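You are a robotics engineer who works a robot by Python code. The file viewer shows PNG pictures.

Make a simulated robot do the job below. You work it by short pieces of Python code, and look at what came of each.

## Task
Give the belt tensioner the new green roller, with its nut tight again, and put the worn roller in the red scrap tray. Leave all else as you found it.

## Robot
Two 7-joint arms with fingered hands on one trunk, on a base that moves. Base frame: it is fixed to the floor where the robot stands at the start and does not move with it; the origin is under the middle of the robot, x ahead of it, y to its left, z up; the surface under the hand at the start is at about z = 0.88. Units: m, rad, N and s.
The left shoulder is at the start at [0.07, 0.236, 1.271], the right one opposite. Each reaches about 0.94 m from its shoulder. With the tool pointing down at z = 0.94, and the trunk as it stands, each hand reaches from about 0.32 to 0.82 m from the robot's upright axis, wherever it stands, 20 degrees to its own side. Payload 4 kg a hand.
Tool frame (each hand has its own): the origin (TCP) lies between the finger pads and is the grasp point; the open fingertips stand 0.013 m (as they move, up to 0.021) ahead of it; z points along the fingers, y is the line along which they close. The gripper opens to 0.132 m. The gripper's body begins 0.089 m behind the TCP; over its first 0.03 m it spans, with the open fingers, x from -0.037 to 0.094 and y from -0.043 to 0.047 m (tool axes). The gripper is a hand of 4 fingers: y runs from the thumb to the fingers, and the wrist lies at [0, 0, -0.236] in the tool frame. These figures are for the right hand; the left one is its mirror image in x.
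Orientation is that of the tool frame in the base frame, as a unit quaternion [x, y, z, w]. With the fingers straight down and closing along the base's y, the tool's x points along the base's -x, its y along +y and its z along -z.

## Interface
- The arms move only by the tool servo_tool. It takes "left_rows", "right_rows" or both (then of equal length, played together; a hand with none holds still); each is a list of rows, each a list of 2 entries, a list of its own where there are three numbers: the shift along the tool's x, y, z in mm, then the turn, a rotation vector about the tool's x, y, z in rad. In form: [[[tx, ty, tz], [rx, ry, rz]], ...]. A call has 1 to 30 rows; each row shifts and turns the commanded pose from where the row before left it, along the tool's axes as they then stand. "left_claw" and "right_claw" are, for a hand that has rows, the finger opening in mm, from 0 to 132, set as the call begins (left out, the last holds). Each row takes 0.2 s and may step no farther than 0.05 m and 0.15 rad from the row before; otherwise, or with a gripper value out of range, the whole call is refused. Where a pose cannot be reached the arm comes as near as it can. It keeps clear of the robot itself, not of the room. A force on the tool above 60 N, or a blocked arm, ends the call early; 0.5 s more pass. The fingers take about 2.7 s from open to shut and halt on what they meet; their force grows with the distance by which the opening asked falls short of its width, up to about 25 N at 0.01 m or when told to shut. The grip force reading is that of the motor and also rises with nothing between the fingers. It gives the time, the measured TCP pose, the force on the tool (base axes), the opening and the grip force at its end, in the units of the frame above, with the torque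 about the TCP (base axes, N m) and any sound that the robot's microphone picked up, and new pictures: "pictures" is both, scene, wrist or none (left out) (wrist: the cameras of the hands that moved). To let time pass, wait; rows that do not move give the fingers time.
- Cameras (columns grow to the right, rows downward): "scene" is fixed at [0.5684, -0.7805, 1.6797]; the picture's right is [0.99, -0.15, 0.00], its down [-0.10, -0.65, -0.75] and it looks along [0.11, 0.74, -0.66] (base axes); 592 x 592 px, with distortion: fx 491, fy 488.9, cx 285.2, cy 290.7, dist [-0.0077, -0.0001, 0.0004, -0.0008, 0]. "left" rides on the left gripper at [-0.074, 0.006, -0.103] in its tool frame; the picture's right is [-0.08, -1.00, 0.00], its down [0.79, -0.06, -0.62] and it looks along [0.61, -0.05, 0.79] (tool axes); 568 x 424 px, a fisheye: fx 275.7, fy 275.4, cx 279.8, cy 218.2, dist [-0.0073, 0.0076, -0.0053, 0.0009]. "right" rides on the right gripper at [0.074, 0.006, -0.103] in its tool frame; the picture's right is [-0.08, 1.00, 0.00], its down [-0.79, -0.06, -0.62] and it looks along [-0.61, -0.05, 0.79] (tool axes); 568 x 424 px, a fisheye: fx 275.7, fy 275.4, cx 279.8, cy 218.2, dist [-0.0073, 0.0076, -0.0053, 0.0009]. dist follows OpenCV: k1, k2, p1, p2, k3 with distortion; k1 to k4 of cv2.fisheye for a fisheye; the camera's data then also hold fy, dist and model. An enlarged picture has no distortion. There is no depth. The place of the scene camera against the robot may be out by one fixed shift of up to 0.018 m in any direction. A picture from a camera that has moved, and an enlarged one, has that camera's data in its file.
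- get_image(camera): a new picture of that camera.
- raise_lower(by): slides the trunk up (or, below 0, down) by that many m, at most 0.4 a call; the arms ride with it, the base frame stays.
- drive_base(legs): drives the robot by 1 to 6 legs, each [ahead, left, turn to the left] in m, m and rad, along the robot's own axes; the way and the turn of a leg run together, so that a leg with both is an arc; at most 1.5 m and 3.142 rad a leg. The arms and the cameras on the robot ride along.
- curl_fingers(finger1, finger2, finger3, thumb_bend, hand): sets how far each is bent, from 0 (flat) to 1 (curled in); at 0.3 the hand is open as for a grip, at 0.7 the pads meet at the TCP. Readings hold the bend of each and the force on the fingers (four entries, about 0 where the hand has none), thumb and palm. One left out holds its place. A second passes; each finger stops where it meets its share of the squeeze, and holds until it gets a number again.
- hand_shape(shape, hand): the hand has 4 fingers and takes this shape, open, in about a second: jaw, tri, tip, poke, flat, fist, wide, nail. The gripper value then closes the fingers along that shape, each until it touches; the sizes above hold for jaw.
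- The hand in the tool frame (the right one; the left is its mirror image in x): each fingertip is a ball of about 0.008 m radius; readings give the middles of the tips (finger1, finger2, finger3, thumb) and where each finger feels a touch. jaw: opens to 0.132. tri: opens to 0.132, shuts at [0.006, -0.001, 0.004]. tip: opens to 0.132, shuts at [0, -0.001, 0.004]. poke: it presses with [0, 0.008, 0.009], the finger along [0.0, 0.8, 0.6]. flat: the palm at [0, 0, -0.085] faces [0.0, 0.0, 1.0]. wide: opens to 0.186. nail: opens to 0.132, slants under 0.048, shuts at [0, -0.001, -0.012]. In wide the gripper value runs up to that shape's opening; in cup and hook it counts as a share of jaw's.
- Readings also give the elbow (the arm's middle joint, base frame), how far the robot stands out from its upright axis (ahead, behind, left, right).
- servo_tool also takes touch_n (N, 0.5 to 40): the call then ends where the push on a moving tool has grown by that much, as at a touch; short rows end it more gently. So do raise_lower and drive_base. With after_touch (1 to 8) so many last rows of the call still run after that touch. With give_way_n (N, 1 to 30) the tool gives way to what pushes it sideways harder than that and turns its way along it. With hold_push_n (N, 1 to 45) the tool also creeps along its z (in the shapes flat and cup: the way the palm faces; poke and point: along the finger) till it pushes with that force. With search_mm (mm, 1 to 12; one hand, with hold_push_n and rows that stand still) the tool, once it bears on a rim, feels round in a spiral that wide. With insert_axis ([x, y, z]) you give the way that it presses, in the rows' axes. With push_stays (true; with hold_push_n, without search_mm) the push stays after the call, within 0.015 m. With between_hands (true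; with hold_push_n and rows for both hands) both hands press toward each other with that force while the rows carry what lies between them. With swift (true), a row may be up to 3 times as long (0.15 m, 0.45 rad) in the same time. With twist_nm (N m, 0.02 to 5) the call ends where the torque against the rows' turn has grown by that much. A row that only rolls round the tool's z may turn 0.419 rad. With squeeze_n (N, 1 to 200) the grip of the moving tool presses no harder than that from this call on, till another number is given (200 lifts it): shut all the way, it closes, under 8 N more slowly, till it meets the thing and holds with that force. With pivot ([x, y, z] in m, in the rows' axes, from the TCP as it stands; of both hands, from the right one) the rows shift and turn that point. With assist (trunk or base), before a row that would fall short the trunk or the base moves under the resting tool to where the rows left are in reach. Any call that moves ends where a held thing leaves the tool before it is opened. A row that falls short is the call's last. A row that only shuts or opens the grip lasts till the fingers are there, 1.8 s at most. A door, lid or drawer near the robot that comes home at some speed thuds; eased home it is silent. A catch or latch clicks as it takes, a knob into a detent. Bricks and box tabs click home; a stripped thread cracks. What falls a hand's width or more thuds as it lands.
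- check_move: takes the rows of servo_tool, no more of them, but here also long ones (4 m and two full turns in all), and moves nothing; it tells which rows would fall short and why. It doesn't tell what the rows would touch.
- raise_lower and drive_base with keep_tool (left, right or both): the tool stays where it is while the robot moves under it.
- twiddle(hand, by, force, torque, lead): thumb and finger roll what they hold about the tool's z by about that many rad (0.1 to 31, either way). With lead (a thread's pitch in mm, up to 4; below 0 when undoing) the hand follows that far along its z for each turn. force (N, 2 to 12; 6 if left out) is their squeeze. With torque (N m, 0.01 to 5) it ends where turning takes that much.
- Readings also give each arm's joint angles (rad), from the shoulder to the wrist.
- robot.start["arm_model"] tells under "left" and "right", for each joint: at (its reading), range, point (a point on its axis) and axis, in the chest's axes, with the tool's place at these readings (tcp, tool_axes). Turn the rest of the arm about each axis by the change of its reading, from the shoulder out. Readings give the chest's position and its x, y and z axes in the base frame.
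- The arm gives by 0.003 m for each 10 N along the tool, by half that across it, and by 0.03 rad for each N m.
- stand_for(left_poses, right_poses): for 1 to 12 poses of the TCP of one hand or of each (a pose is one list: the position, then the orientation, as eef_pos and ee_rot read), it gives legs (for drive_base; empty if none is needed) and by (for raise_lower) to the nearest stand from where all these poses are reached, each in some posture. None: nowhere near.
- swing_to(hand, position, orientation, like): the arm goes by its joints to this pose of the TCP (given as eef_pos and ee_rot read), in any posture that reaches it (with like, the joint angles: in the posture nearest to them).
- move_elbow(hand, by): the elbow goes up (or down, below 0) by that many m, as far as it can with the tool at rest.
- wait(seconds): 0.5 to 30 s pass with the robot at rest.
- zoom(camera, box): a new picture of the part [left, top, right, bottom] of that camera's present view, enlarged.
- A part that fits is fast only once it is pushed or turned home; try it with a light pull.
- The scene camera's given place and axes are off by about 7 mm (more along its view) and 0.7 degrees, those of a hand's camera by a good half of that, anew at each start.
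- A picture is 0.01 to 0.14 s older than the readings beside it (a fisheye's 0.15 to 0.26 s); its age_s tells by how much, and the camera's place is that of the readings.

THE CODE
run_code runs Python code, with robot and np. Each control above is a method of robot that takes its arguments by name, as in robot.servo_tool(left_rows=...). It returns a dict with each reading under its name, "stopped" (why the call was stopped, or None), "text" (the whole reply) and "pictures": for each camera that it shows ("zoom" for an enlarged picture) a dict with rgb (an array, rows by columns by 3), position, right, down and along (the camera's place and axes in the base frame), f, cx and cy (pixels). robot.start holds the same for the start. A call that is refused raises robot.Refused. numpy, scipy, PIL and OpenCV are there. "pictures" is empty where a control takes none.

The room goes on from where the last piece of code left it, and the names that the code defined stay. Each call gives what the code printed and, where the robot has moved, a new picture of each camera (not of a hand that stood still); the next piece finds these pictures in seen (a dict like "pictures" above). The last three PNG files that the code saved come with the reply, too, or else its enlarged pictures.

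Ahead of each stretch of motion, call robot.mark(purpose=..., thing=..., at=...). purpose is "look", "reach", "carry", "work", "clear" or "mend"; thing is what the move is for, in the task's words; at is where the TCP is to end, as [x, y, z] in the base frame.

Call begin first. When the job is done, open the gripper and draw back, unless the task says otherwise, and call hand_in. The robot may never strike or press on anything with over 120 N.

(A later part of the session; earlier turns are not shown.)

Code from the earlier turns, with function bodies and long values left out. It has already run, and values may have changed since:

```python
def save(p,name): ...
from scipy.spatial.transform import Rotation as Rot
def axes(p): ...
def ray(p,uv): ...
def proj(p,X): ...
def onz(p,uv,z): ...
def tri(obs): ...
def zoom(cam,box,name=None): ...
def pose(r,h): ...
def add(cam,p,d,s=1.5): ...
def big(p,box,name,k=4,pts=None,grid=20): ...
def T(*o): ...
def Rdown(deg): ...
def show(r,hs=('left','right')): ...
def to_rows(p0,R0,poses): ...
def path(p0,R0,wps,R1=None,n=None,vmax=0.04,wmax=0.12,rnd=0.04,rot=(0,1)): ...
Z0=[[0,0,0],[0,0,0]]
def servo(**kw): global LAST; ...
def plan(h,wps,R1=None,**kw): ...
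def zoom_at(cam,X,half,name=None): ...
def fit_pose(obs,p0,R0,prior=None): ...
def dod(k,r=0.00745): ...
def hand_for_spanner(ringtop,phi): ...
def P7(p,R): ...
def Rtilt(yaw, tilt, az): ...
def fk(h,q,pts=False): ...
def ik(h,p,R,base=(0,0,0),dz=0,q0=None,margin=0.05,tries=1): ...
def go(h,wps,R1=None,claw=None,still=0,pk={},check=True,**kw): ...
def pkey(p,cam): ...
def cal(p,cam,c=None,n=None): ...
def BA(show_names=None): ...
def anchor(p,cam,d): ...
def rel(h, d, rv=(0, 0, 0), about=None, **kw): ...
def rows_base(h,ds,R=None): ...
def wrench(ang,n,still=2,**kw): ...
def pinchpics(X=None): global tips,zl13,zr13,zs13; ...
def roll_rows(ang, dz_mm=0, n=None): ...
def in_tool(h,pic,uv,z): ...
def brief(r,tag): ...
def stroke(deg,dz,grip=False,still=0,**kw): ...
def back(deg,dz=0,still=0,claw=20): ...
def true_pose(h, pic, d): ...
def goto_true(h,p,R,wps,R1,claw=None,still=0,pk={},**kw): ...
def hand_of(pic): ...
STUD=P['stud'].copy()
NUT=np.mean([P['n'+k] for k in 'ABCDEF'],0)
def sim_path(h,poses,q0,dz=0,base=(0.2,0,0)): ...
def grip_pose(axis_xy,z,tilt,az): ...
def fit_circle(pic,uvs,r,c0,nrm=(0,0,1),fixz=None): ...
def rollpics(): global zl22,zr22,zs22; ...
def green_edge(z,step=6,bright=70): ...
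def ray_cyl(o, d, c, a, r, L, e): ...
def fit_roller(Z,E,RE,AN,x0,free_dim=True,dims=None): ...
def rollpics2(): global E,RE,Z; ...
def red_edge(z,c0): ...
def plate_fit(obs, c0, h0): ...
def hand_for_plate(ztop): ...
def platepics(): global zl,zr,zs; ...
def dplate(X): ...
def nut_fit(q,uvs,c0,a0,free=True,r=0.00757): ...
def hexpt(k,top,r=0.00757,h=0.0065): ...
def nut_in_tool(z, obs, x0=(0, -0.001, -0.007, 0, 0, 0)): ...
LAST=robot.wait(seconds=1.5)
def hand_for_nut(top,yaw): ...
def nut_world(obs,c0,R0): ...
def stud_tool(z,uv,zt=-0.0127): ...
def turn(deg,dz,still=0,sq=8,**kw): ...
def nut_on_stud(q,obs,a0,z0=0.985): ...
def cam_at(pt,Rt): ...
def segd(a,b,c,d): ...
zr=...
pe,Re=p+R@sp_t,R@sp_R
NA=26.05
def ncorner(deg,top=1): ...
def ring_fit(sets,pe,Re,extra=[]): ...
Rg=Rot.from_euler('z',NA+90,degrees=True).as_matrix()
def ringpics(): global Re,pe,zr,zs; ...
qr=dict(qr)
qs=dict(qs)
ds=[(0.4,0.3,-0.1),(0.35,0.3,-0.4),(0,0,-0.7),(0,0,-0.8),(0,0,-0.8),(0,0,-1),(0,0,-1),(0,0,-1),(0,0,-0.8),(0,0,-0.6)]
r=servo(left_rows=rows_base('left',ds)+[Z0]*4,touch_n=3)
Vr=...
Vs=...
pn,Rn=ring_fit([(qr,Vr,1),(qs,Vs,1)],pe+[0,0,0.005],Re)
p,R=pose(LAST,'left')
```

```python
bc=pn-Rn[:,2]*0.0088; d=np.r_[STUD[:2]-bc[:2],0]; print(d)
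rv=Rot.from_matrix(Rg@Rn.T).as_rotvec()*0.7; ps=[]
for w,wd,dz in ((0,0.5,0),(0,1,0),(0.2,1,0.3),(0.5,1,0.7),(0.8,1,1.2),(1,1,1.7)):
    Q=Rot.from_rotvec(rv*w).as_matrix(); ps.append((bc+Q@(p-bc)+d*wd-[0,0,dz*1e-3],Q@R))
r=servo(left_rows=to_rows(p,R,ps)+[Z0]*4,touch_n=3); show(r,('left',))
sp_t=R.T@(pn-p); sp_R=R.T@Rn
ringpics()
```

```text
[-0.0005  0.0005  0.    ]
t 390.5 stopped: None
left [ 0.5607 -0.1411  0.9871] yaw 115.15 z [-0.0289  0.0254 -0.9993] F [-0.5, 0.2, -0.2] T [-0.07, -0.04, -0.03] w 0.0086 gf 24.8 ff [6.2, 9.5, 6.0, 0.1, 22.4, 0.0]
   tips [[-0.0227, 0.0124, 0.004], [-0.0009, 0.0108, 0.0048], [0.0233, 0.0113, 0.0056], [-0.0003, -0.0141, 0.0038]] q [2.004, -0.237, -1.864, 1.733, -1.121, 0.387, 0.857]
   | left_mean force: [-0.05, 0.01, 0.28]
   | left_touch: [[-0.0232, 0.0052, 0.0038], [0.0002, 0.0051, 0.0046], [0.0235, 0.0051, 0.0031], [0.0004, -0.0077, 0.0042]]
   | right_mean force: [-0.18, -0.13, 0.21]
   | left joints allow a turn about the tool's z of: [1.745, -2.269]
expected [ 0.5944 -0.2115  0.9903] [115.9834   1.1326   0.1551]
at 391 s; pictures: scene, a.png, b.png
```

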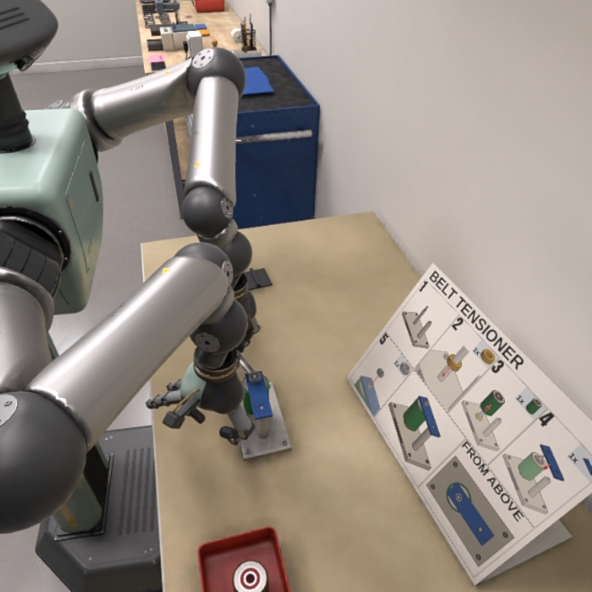

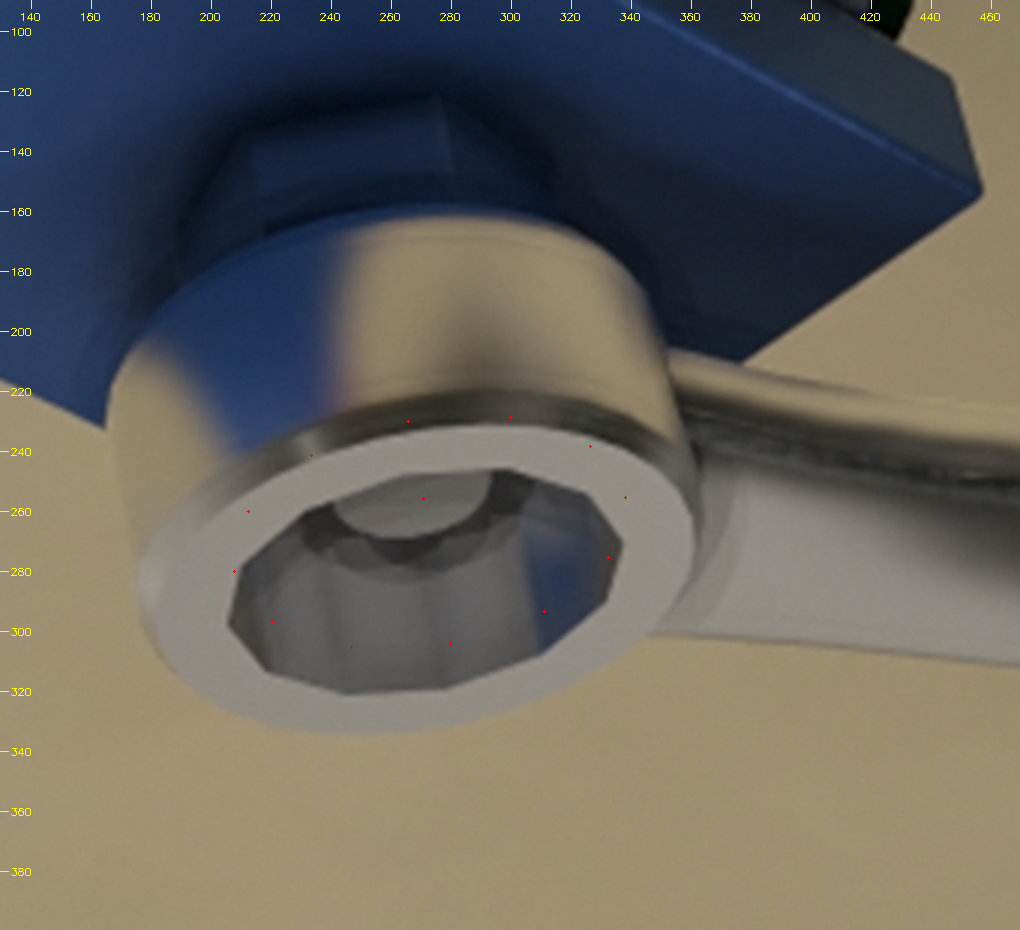

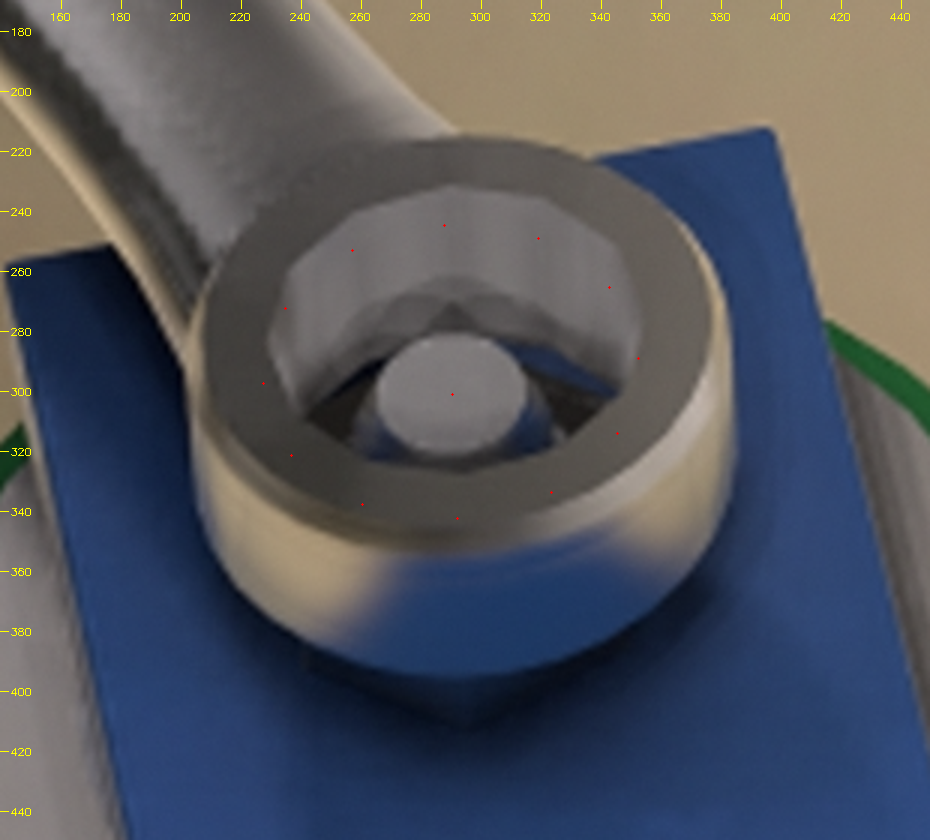

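```python
Vr=[(205.5,297.5),(210,279),(231.5,260),(263.5,247.5),(298,245.5),(325.5,254),(337.5,270.5),(332,290),(310.5,307.5),(278.5,319),(244.5,321.5),(218,314)]
Vs=[(290,231),(321,235.5),(344.5,252),(354,275),(347,299),(325,318),(293,327),(261.5,322.5),(238,306.5),(228.5,283.5),(235.5,259),(257.5,240)]
pn,Rn=ring_fit([(qr,Vr,1),(qs,Vs,1)],pe+[0,0,0.002],Re)
print('bottom centre - stud',((pn-Rn[:,2]*0.0088-STUD)*1e3).round(2))
p,R=pose(LAST,'left'); print('in tool',R.T@(pn-p),R.T@Rn)
import linecache
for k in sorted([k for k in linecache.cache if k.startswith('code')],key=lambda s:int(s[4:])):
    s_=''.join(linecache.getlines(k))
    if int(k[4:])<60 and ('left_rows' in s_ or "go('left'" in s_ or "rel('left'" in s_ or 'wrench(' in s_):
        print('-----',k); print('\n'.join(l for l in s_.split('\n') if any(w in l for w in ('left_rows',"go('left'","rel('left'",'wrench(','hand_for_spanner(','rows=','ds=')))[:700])
```

```text
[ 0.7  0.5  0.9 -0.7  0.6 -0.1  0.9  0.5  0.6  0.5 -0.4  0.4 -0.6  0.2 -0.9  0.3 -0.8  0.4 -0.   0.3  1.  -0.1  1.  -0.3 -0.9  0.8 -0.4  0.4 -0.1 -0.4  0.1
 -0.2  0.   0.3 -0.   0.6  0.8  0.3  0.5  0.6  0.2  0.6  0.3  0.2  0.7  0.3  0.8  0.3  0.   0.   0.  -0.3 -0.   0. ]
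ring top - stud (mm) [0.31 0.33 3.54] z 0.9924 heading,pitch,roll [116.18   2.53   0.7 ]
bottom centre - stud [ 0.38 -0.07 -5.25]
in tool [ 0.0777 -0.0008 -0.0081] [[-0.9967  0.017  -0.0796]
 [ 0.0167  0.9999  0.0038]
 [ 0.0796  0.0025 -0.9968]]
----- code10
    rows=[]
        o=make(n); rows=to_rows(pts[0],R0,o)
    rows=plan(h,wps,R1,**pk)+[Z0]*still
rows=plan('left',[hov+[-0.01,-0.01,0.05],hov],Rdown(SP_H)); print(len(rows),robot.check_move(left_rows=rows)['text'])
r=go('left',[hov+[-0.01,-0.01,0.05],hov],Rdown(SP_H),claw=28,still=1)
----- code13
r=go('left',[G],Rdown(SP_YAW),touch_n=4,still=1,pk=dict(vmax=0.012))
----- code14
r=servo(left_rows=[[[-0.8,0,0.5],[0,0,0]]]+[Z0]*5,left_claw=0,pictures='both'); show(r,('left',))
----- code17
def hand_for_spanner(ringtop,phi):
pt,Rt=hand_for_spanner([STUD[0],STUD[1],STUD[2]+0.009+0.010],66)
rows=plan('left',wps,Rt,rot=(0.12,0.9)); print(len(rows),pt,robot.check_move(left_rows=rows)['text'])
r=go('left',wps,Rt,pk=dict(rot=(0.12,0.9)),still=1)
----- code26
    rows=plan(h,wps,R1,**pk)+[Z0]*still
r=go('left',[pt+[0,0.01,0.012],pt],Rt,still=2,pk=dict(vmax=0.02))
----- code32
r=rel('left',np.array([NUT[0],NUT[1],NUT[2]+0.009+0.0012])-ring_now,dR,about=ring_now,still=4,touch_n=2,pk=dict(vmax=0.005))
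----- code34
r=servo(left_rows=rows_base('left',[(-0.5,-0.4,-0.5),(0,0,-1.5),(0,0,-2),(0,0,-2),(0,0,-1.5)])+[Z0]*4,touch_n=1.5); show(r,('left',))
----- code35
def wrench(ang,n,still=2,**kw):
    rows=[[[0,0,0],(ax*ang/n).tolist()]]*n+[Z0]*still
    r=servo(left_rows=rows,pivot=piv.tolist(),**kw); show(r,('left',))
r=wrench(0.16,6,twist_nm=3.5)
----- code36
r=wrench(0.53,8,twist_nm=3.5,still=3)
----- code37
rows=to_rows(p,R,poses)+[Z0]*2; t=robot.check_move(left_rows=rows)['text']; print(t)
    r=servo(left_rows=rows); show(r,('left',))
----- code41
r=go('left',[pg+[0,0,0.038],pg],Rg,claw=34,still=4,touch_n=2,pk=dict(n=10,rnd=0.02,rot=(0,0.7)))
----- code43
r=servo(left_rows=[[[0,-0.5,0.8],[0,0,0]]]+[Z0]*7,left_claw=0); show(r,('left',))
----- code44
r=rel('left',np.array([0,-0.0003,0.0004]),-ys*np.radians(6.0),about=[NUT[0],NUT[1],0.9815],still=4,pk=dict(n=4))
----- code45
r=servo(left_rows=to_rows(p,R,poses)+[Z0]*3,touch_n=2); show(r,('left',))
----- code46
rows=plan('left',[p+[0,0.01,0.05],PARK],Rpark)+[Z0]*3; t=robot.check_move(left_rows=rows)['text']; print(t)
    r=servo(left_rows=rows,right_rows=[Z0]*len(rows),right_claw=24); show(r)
at 391 s; pictures: none, as the robot has not moved
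```

```python
sp_t=R.T@(pn-p); sp_R=R.T@Rn
robot.mark(purpose='mend',thing='spanner',at=[float(STUD[0]+0.0054),float(STUD[1]+0.0777),0.991])
ps=[]; cw=np.r_[pn[:2],0.985]; d=np.r_[STUD[:2]-pn[:2],0]
for a_,dz in ((0,1.5),(1,3.5),(4,5),(9,5.5),(15,5.5),(21,5.5),(26,5.5),(29,5.5),(30.1,5.5)):
    Q=Rot.from_euler('z',-a_,degrees=True).as_matrix(); ps.append((cw+Q@(p-cw)+d*a_/30+[0,0,dz*1e-3],Q@R))
rows=to_rows(p,R,ps)+[Z0]*4
far=[(cw+Q@(p-cw),Q@R) for Q in [Rot.from_euler('z',-a_,degrees=True).as_matrix() for a_ in range(10,100,10)]]
print(robot.check_move(left_rows=to_rows(p,R,far))['text'])
t_=robot.check_move(left_rows=rows)['text']
if t_.startswith('every row'):
    r=servo(left_rows=rows); show(r,('left',)); ringpics()
```

```text
every row is in reach
left fingertips at the last pose, as now bent (base frame): [[0.679, -0.156, 0.983], [0.659, -0.167, 0.982], [0.638, -0.176, 0.981], [0.67, -0.189, 0.982]]
t 393.2 stopped: None
left [ 0.5997 -0.1339  0.9929] yaw 85.20 z [-0.0139  0.0388 -0.9992] F [0.7, -1.0, -0.2] T [0.02, 0.01, 0.0] w 0.0087 gf 25.4 ff [6.9, 9.4, 6.4, 0.0, 22.5, 0.1]
   tips [[-0.0227, 0.0124, 0.004], [-0.0009, 0.0108, 0.0048], [0.0233, 0.0113, 0.0056], [-0.0003, -0.0141, 0.0038]] q [2.087, -0.246, -1.974, 1.669, -1.023, 0.471, 0.278]
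   | left_mean force: [0.18, -0.16, -0.76]
   | left_touch: [[-0.0233, 0.0056, 0.0042], [-0.0001, 0.0059, 0.0053], [0.0231, 0.006, 0.0038], [0.0002, -0.0083, 0.0041]]
   | right_mean force: [0.1, 0.09, 0.11]
   | left joints allow a turn about the tool's z of: [1.047, -2.793]
expected [ 0.5941 -0.2116  0.998 ] [86.2381  2.4025  0.804 ]
at 393 s; pictures: scene, left, a.png, b.png
```

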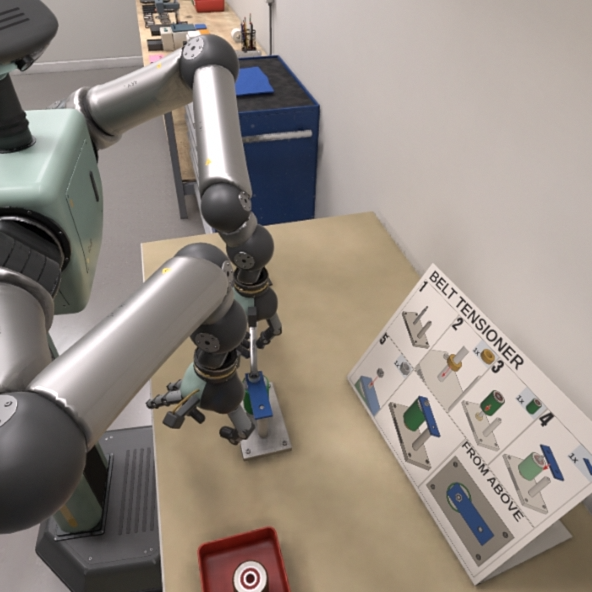

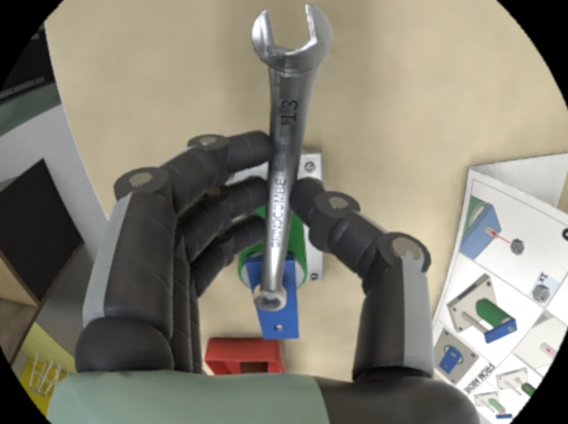

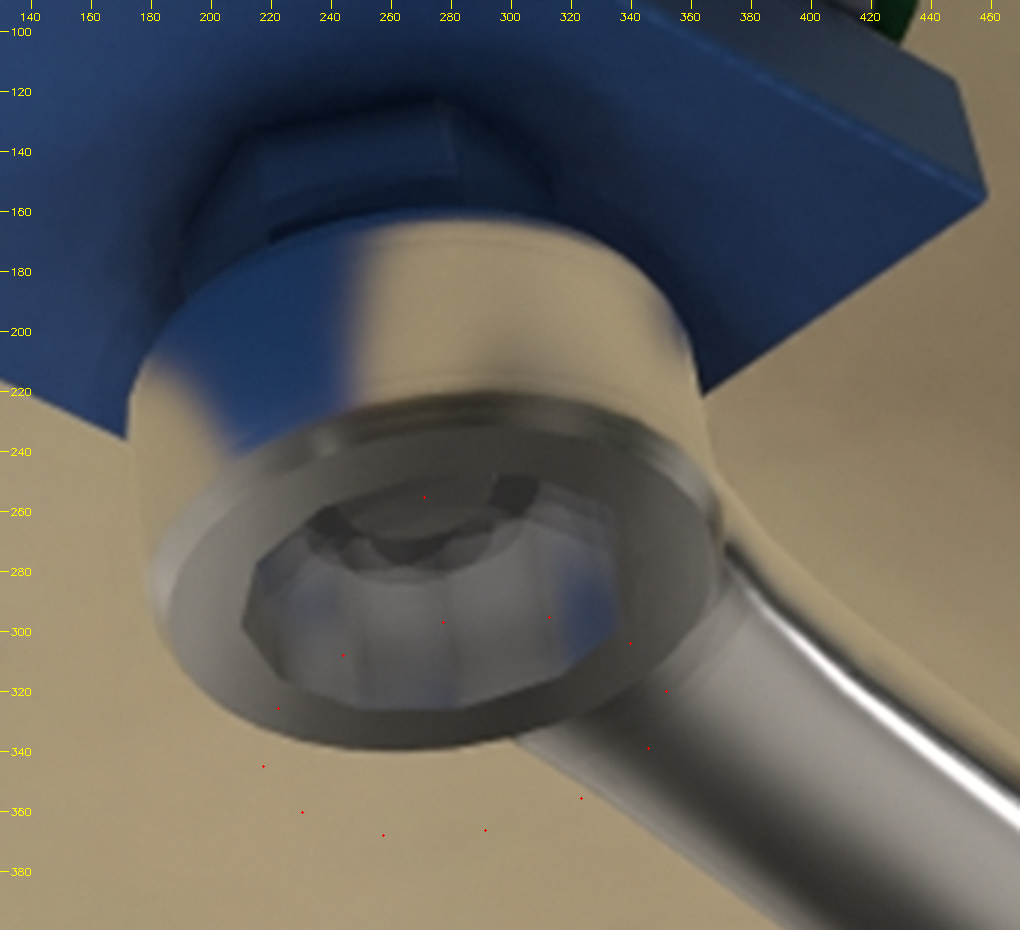

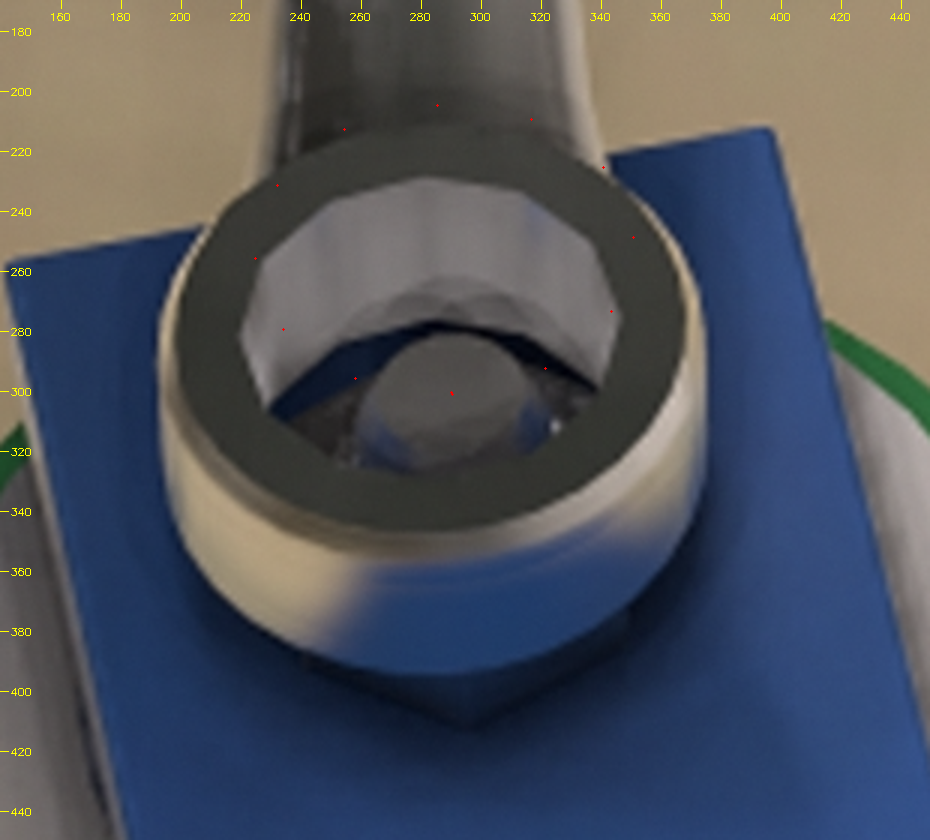

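```python
Vr=np.array([(210,298),(215,278.5),(236,260.5),(270,248.5),(305,248),(332,258),(345,277),(339,297),(317.5,315),(285,325.5),(250.5,326.5),(223.5,316.5)])-[1.3,0.8]
Vs=[(281.5,228),(313,233),(337,250),(347,275),(339,299.5),(316.5,319),(285,328.5),(253,323.5),(229,306.5),(220,281.5),(227,256),(249.5,236.5)]
pn,Rn=ring_fit([(qr,Vr,1),(qs,Vs,1)],pe-[0,0,0.004],Re)
print('bottom centre - stud',((pn-Rn[:,2]*0.0088-STUD)*1e3).round(2))
p,R=pose(LAST,'left'); print('in tool',R.T@(pn-p),R.T@Rn)
```

```text
[ 1.6  1.1  1.2 -0.2  1.7 -0.7  0.4  0.4  0.1  0.6  0.1  1.  -0.9 -0.  -0.7  0.6 -0.9  0.3 -0.   0.2  0.9 -0.3  1.1  0.  -0.4  0.6 -0.3  0.4 -0.6  0.2 -0.9
 -0.4  0.   0.8  0.4  1.1  0.6  0.3  0.8  0.4  0.9  0.3  0.6  0.6  1.   0.6  0.7  0.5 -0.  -0.  -0.1  0.5 -0.1 -0. ]
ring top - stud (mm) [-0.68 -0.26  4.61] z 0.9935 heading,pitch,roll [86.   -0.69  0.22]
bottom centre - stud [-0.7  -0.15 -4.19]
in tool [ 0.0781 -0.0004 -0.0035] [[-0.9996  0.0139 -0.0255]
 [ 0.0135  0.9998  0.0132]
 [ 0.0256  0.0129 -0.9996]]
at 393 s; pictures: none, as the robot has not moved
```

```python
sp_t=R.T@(pn-p); sp_R=R.T@Rn
robot.mark(purpose='carry',thing='spanner',at=[float(p[0]),float(p[1]),0.986])
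ds=[(0.35,0.1,0),(0.3,0.05,-0.3),(0,0,-0.6),(0,0,-0.7),(0,0,-0.8),(0,0,-1),(0,0,-1),(0,0,-1),(0,0,-0.7)]
r=servo(left_rows=rows_base('left',ds)+[Z0]*4,touch_n=1.5); show(r,('left',))
ringpics()
```

```text
t 396.0 stopped: None
left [ 0.5994 -0.1336  0.9865] yaw 85.20 z [-0.0139  0.0388 -0.9992] F [-0.4, 0.1, 0.3] T [0.01, 0.04, -0.05] w 0.0087 gf 25.2 ff [7.0, 9.4, 6.3, 0.0, 22.7, 0.0]
   tips [[-0.0227, 0.0124, 0.004], [-0.0009, 0.0108, 0.0048], [0.0233, 0.0113, 0.0056], [-0.0003, -0.0141, 0.0038]] q [2.075, -0.25, -1.981, 1.667, -1.018, 0.461, 0.278]
   | left_mean force: [0.27, 0.09, -0.87]
   | left_touch: [[-0.0228, 0.0061, 0.0042], [0.0003, 0.007, 0.0042], [0.0235, 0.0067, 0.0038], [0.0007, -0.0078, 0.0041]]
   | right_mean force: [-0.18, 0.04, 0.19]
   | left joints allow a turn about the tool's z of: [1.047, -2.793]
expected [ 0.5933 -0.2115  0.9871] [86.0003 -0.6928  0.2157]
at 396 s; pictures: scene, left, a.png, b.png
```

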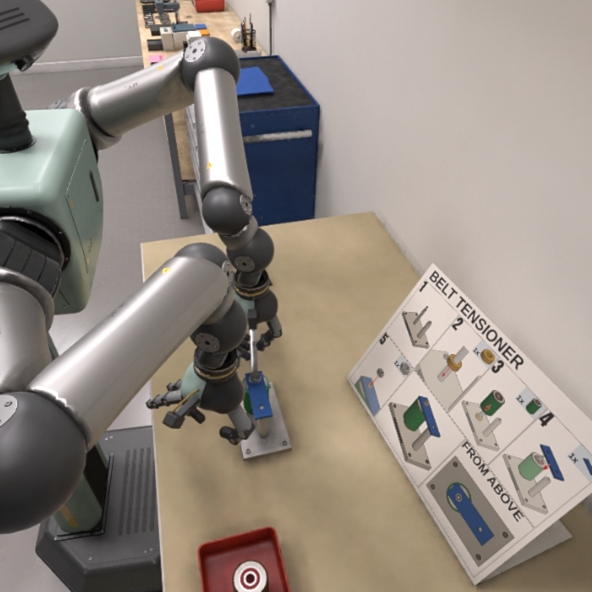

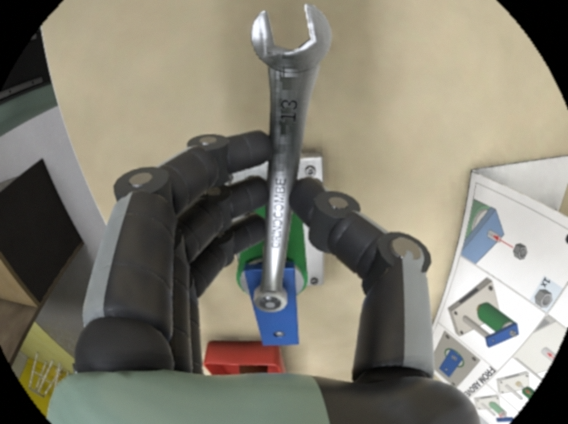

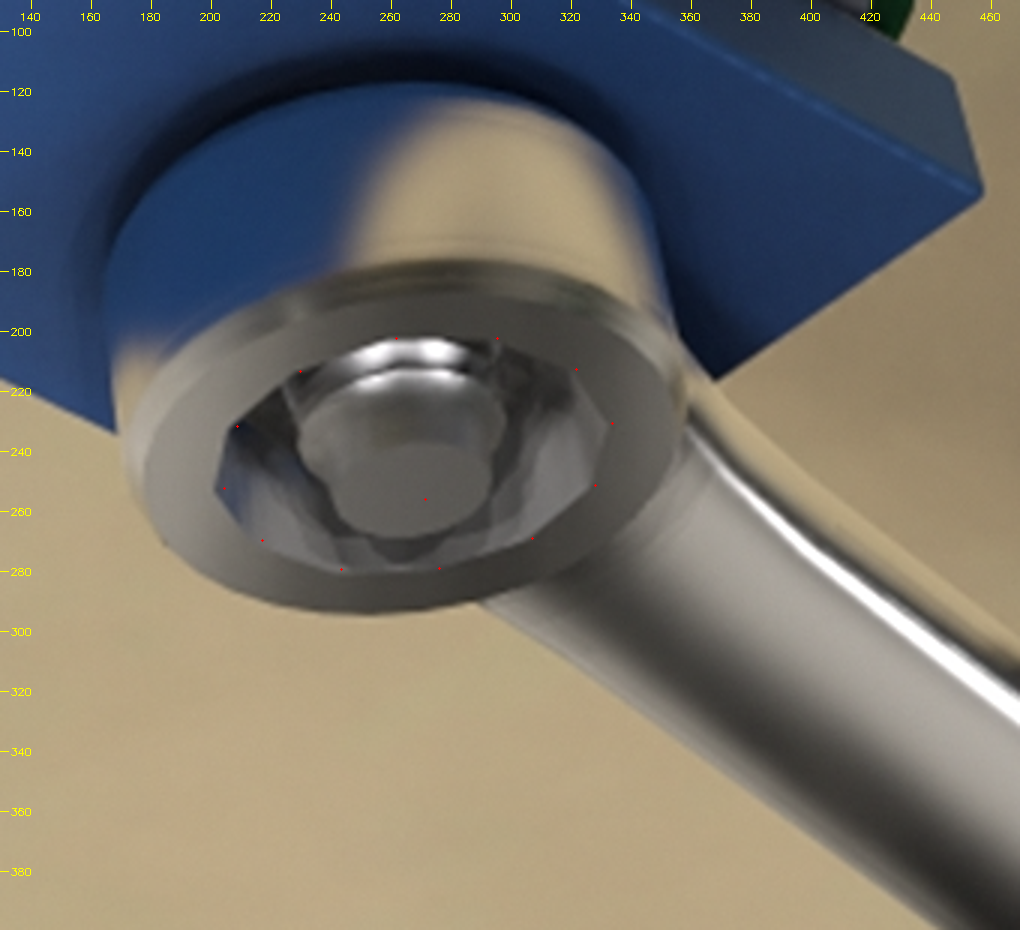

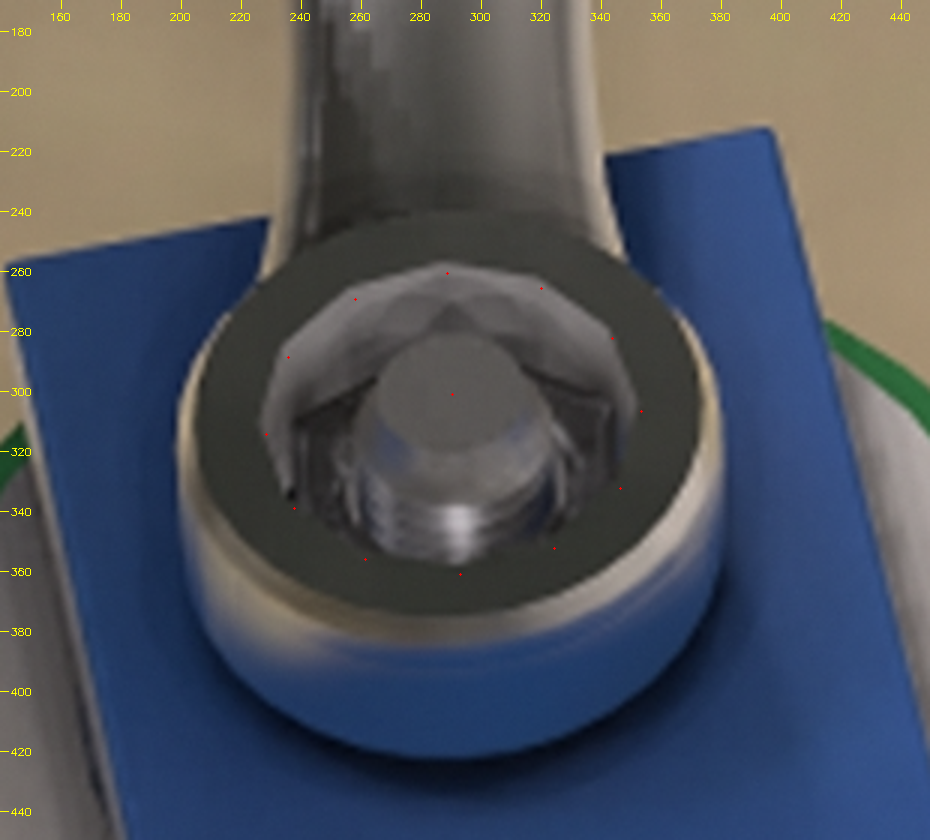

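```python
robot.mark(purpose='work',thing='nut',at=[float(STUD[0]+0.078*np.cos(np.radians(62))),float(STUD[1]+0.078*np.sin(np.radians(62))),0.9865])
LOG=[]
def pull(ang,n,still=3,**kw):
    p,R=pose(LAST,'left'); piv=PIVL; ax=AXL
    rows=[[[0,0,0],(ax*ang/n).tolist()]]*n+[Z0]*still
    r=servo(left_rows=rows,pivot=piv.tolist(),**kw)
    p,R=pose(r,'left'); F=np.array(r.get('left_mean force',r['left_wrist_force'])); d=p-NUT; tq=np.cross(d,F)[2]+r['left_torque'][2]
    ph=np.degrees(np.arctan2(d[1],d[0])); LOG.append((ph,tq))
    print('t',r['t'],r['stopped'],'hand phi %.1f yaw %.1f r %.4f z %.4f'%(ph,np.degrees(np.arctan2(-R[1,0],-R[0,0])),np.hypot(d[0],d[1]),p[2]),'F',F,'T',r['left_torque'],'torque %.2f'%tq,'ff',r['left_finger forces'],r['left_grip_width'],r.get('sound',''))
    return tq
p,R=pose(LAST,'left'); PIVL=sp_t+sp_R@np.array([0,0,-0.0065]); AXL=R.T@np.array([0,0,1.])
tq=pull(-0.13,5,twist_nm=1.0)
zs=zoom_at('scene',np.r_[STUD[:2],0.99],17); big(zs,[140,170,450,450],'b.png',3)
```

```text
t 397.7 None hand phi 78.9 yaw 77.7 r 0.0777 z 0.9863 F [-0.98 -0.04 -0.63] T [0.01, 0.01, -0.02] torque 0.05 ff [6.6, 8.9, 7.6, 0.0, 22.0, 0.0] 0.0086
at 398 s; pictures: scene, left, b.png
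```

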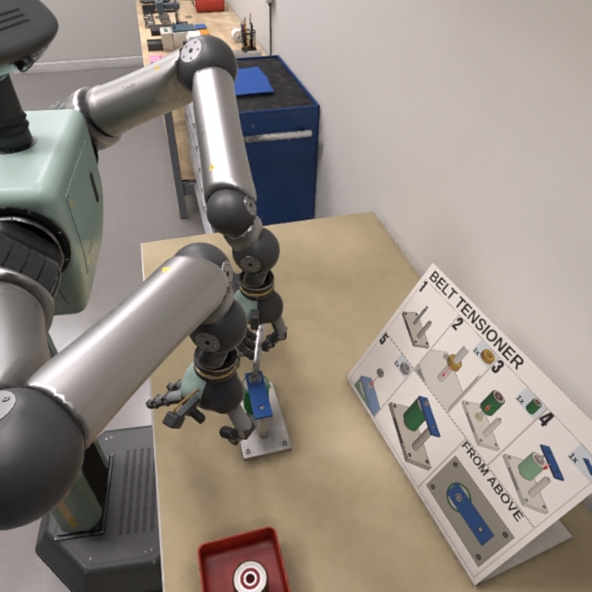

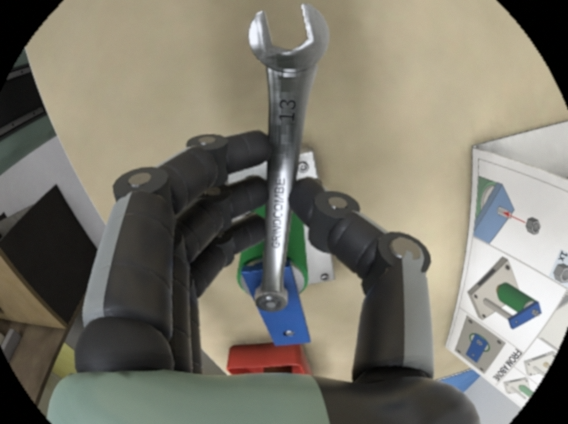

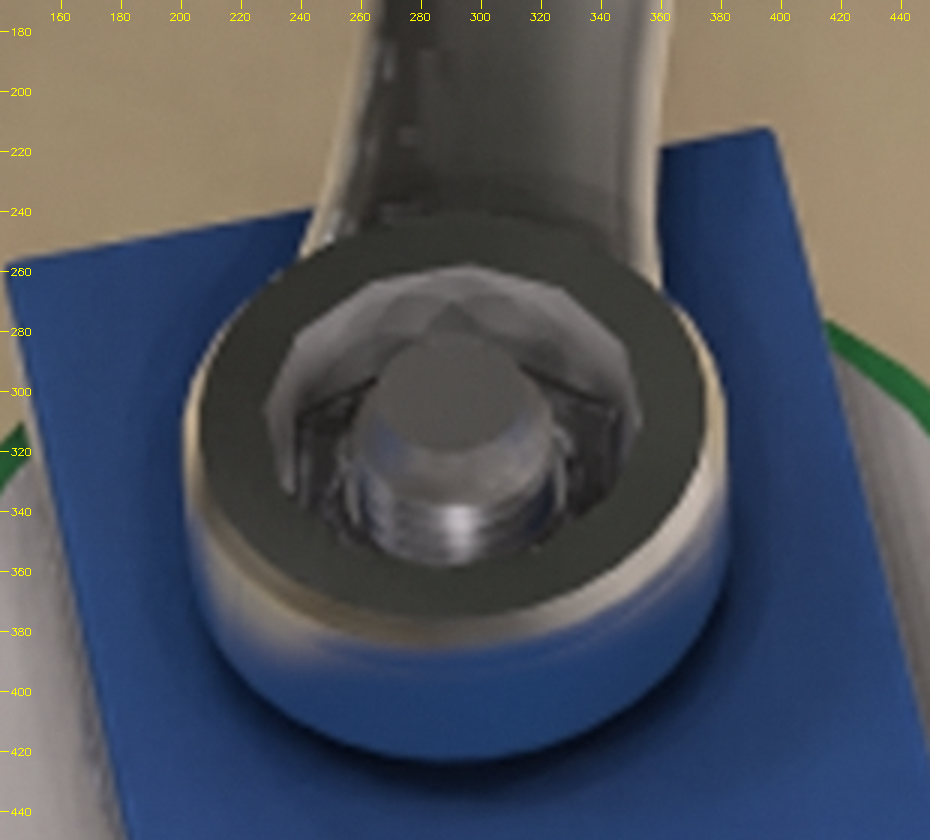

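```python
tq=pull(-0.36,18,twist_nm=0.8,touch_n=10)
if LAST['stopped']: tq=pull(0,1,still=2)
zs=zoom_at('scene',np.r_[STUD[:2],0.99],17); big(zs,[140,170,450,450],'b.png',3)
zr=zoom_at('right',np.r_[STUD[:2],0.99],32); big(zr,[130,90,470,400],'a.png',3)
```

```text
t 402.1 None hand phi 58.5 yaw 57.3 r 0.0782 z 0.9854 F [-1.9   1.92 -0.66] T [0.02, 0.0, 0.06] torque 0.27 ff [7.3, 9.8, 7.4, 0.0, 21.6, 0.1] 0.0087
at 402 s; pictures: scene, left, b.png, a.png
```

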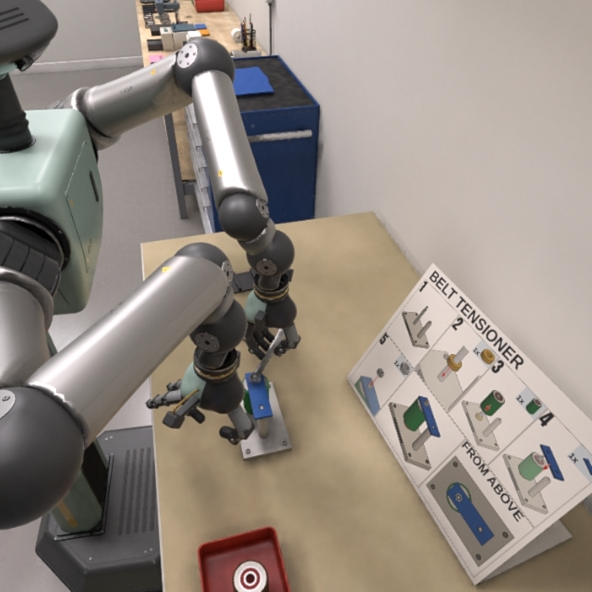

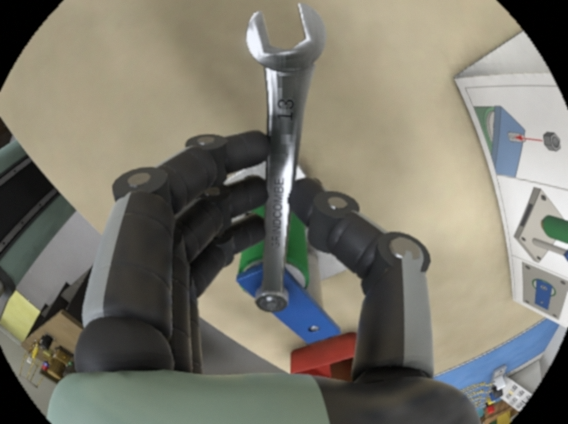

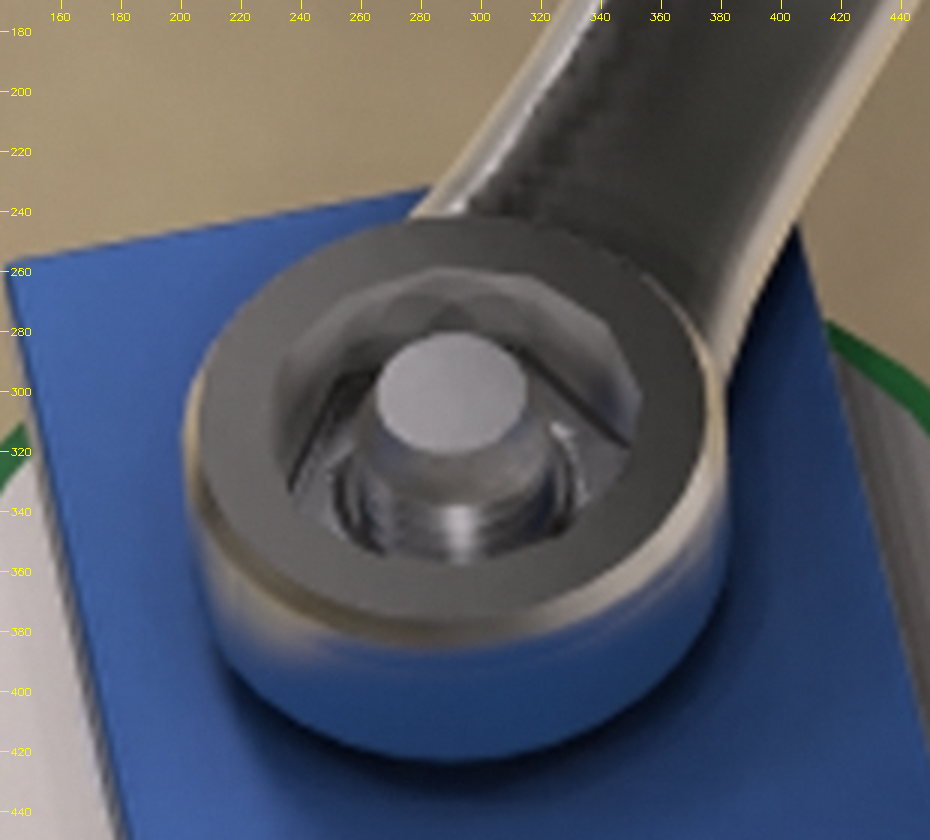

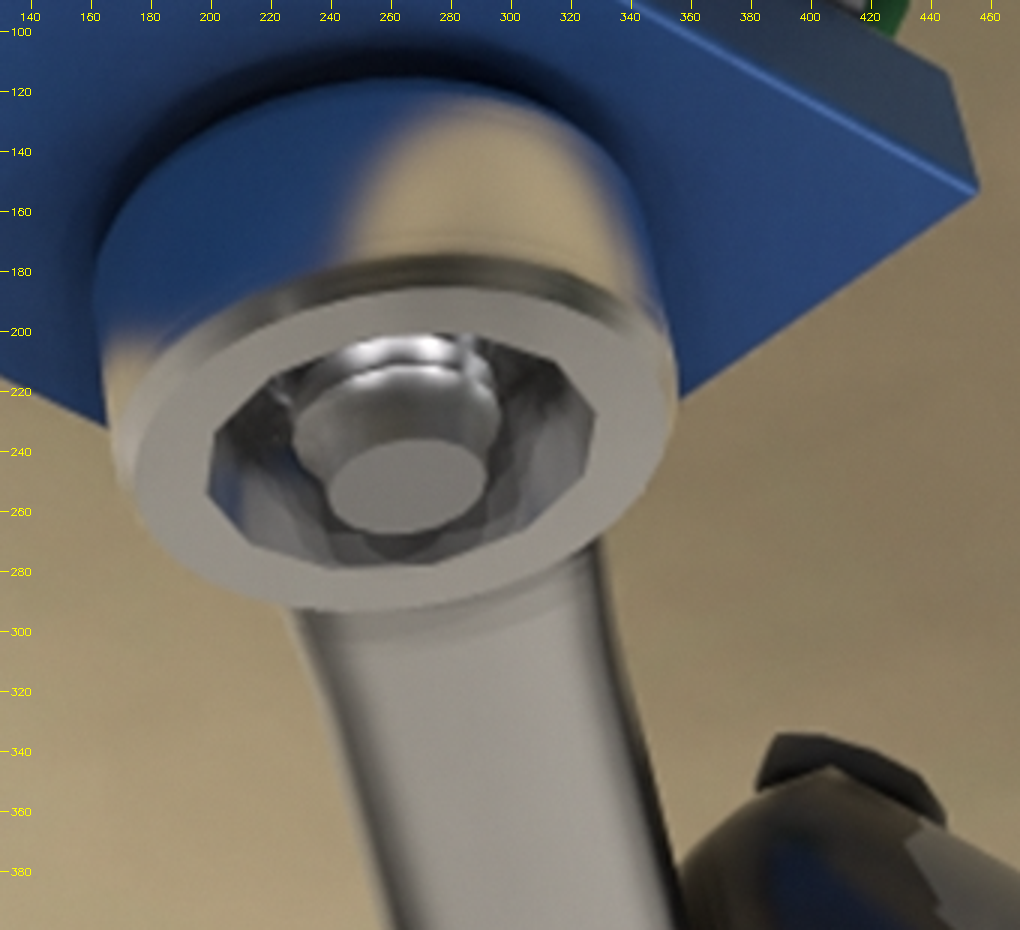

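```python
p,R=pose(LAST,'left'); cw=np.r_[STUD[:2],0.985]
far=[(cw+Q@(p-cw),Q@R) for Q in [Rot.from_euler('z',-a_,degrees=True).as_matrix() for a_ in range(10,100,10)]]
print(robot.check_move(left_rows=to_rows(p,R,far))['text'])
tq=pull(-0.42,18,twist_nm=0.8,touch_n=9)
if LAST['stopped']: tq=pull(0,1,still=2)
zs=zoom_at('scene',np.r_[STUD[:2],0.99],17); big(zs,[140,170,450,450],'b.png',3)
zr=zoom_at('right',np.r_[STUD[:2],0.99],32); big(zr,[130,90,470,400],'a.png',3)
```

```text
left hand would fall short: row 4, 6, 7, 8, 9 (row 4: the arm would meet the robot's body; short by 0.003 m and 0.035 rad; no clear posture reaches the last pose from here; it does with the base -0.071 m ahead and -0.071 to the left; it does with the tool turned by [-0.227, 0.14, -0.017] rad about the base axes; with assist the robot looks for a place from which the rows are in reach)
left fingertips at the last pose, as now bent (base frame): [[0.688, -0.254, 0.984], [0.668, -0.243, 0.982], [0.648, -0.231, 0.981], [0.654, -0.264, 0.983]]
t 406.5 None hand phi 35.7 yaw 33.2 r 0.0781 z 0.9856 F [-3.85  4.9  -1.12] T [0.04, -0.02, 0.1] torque 0.59 ff [8.4, 11.2, 7.7, 0.0, 20.8, 0.1] 0.0092
at 407 s; pictures: scene, left, b.png, a.png
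```

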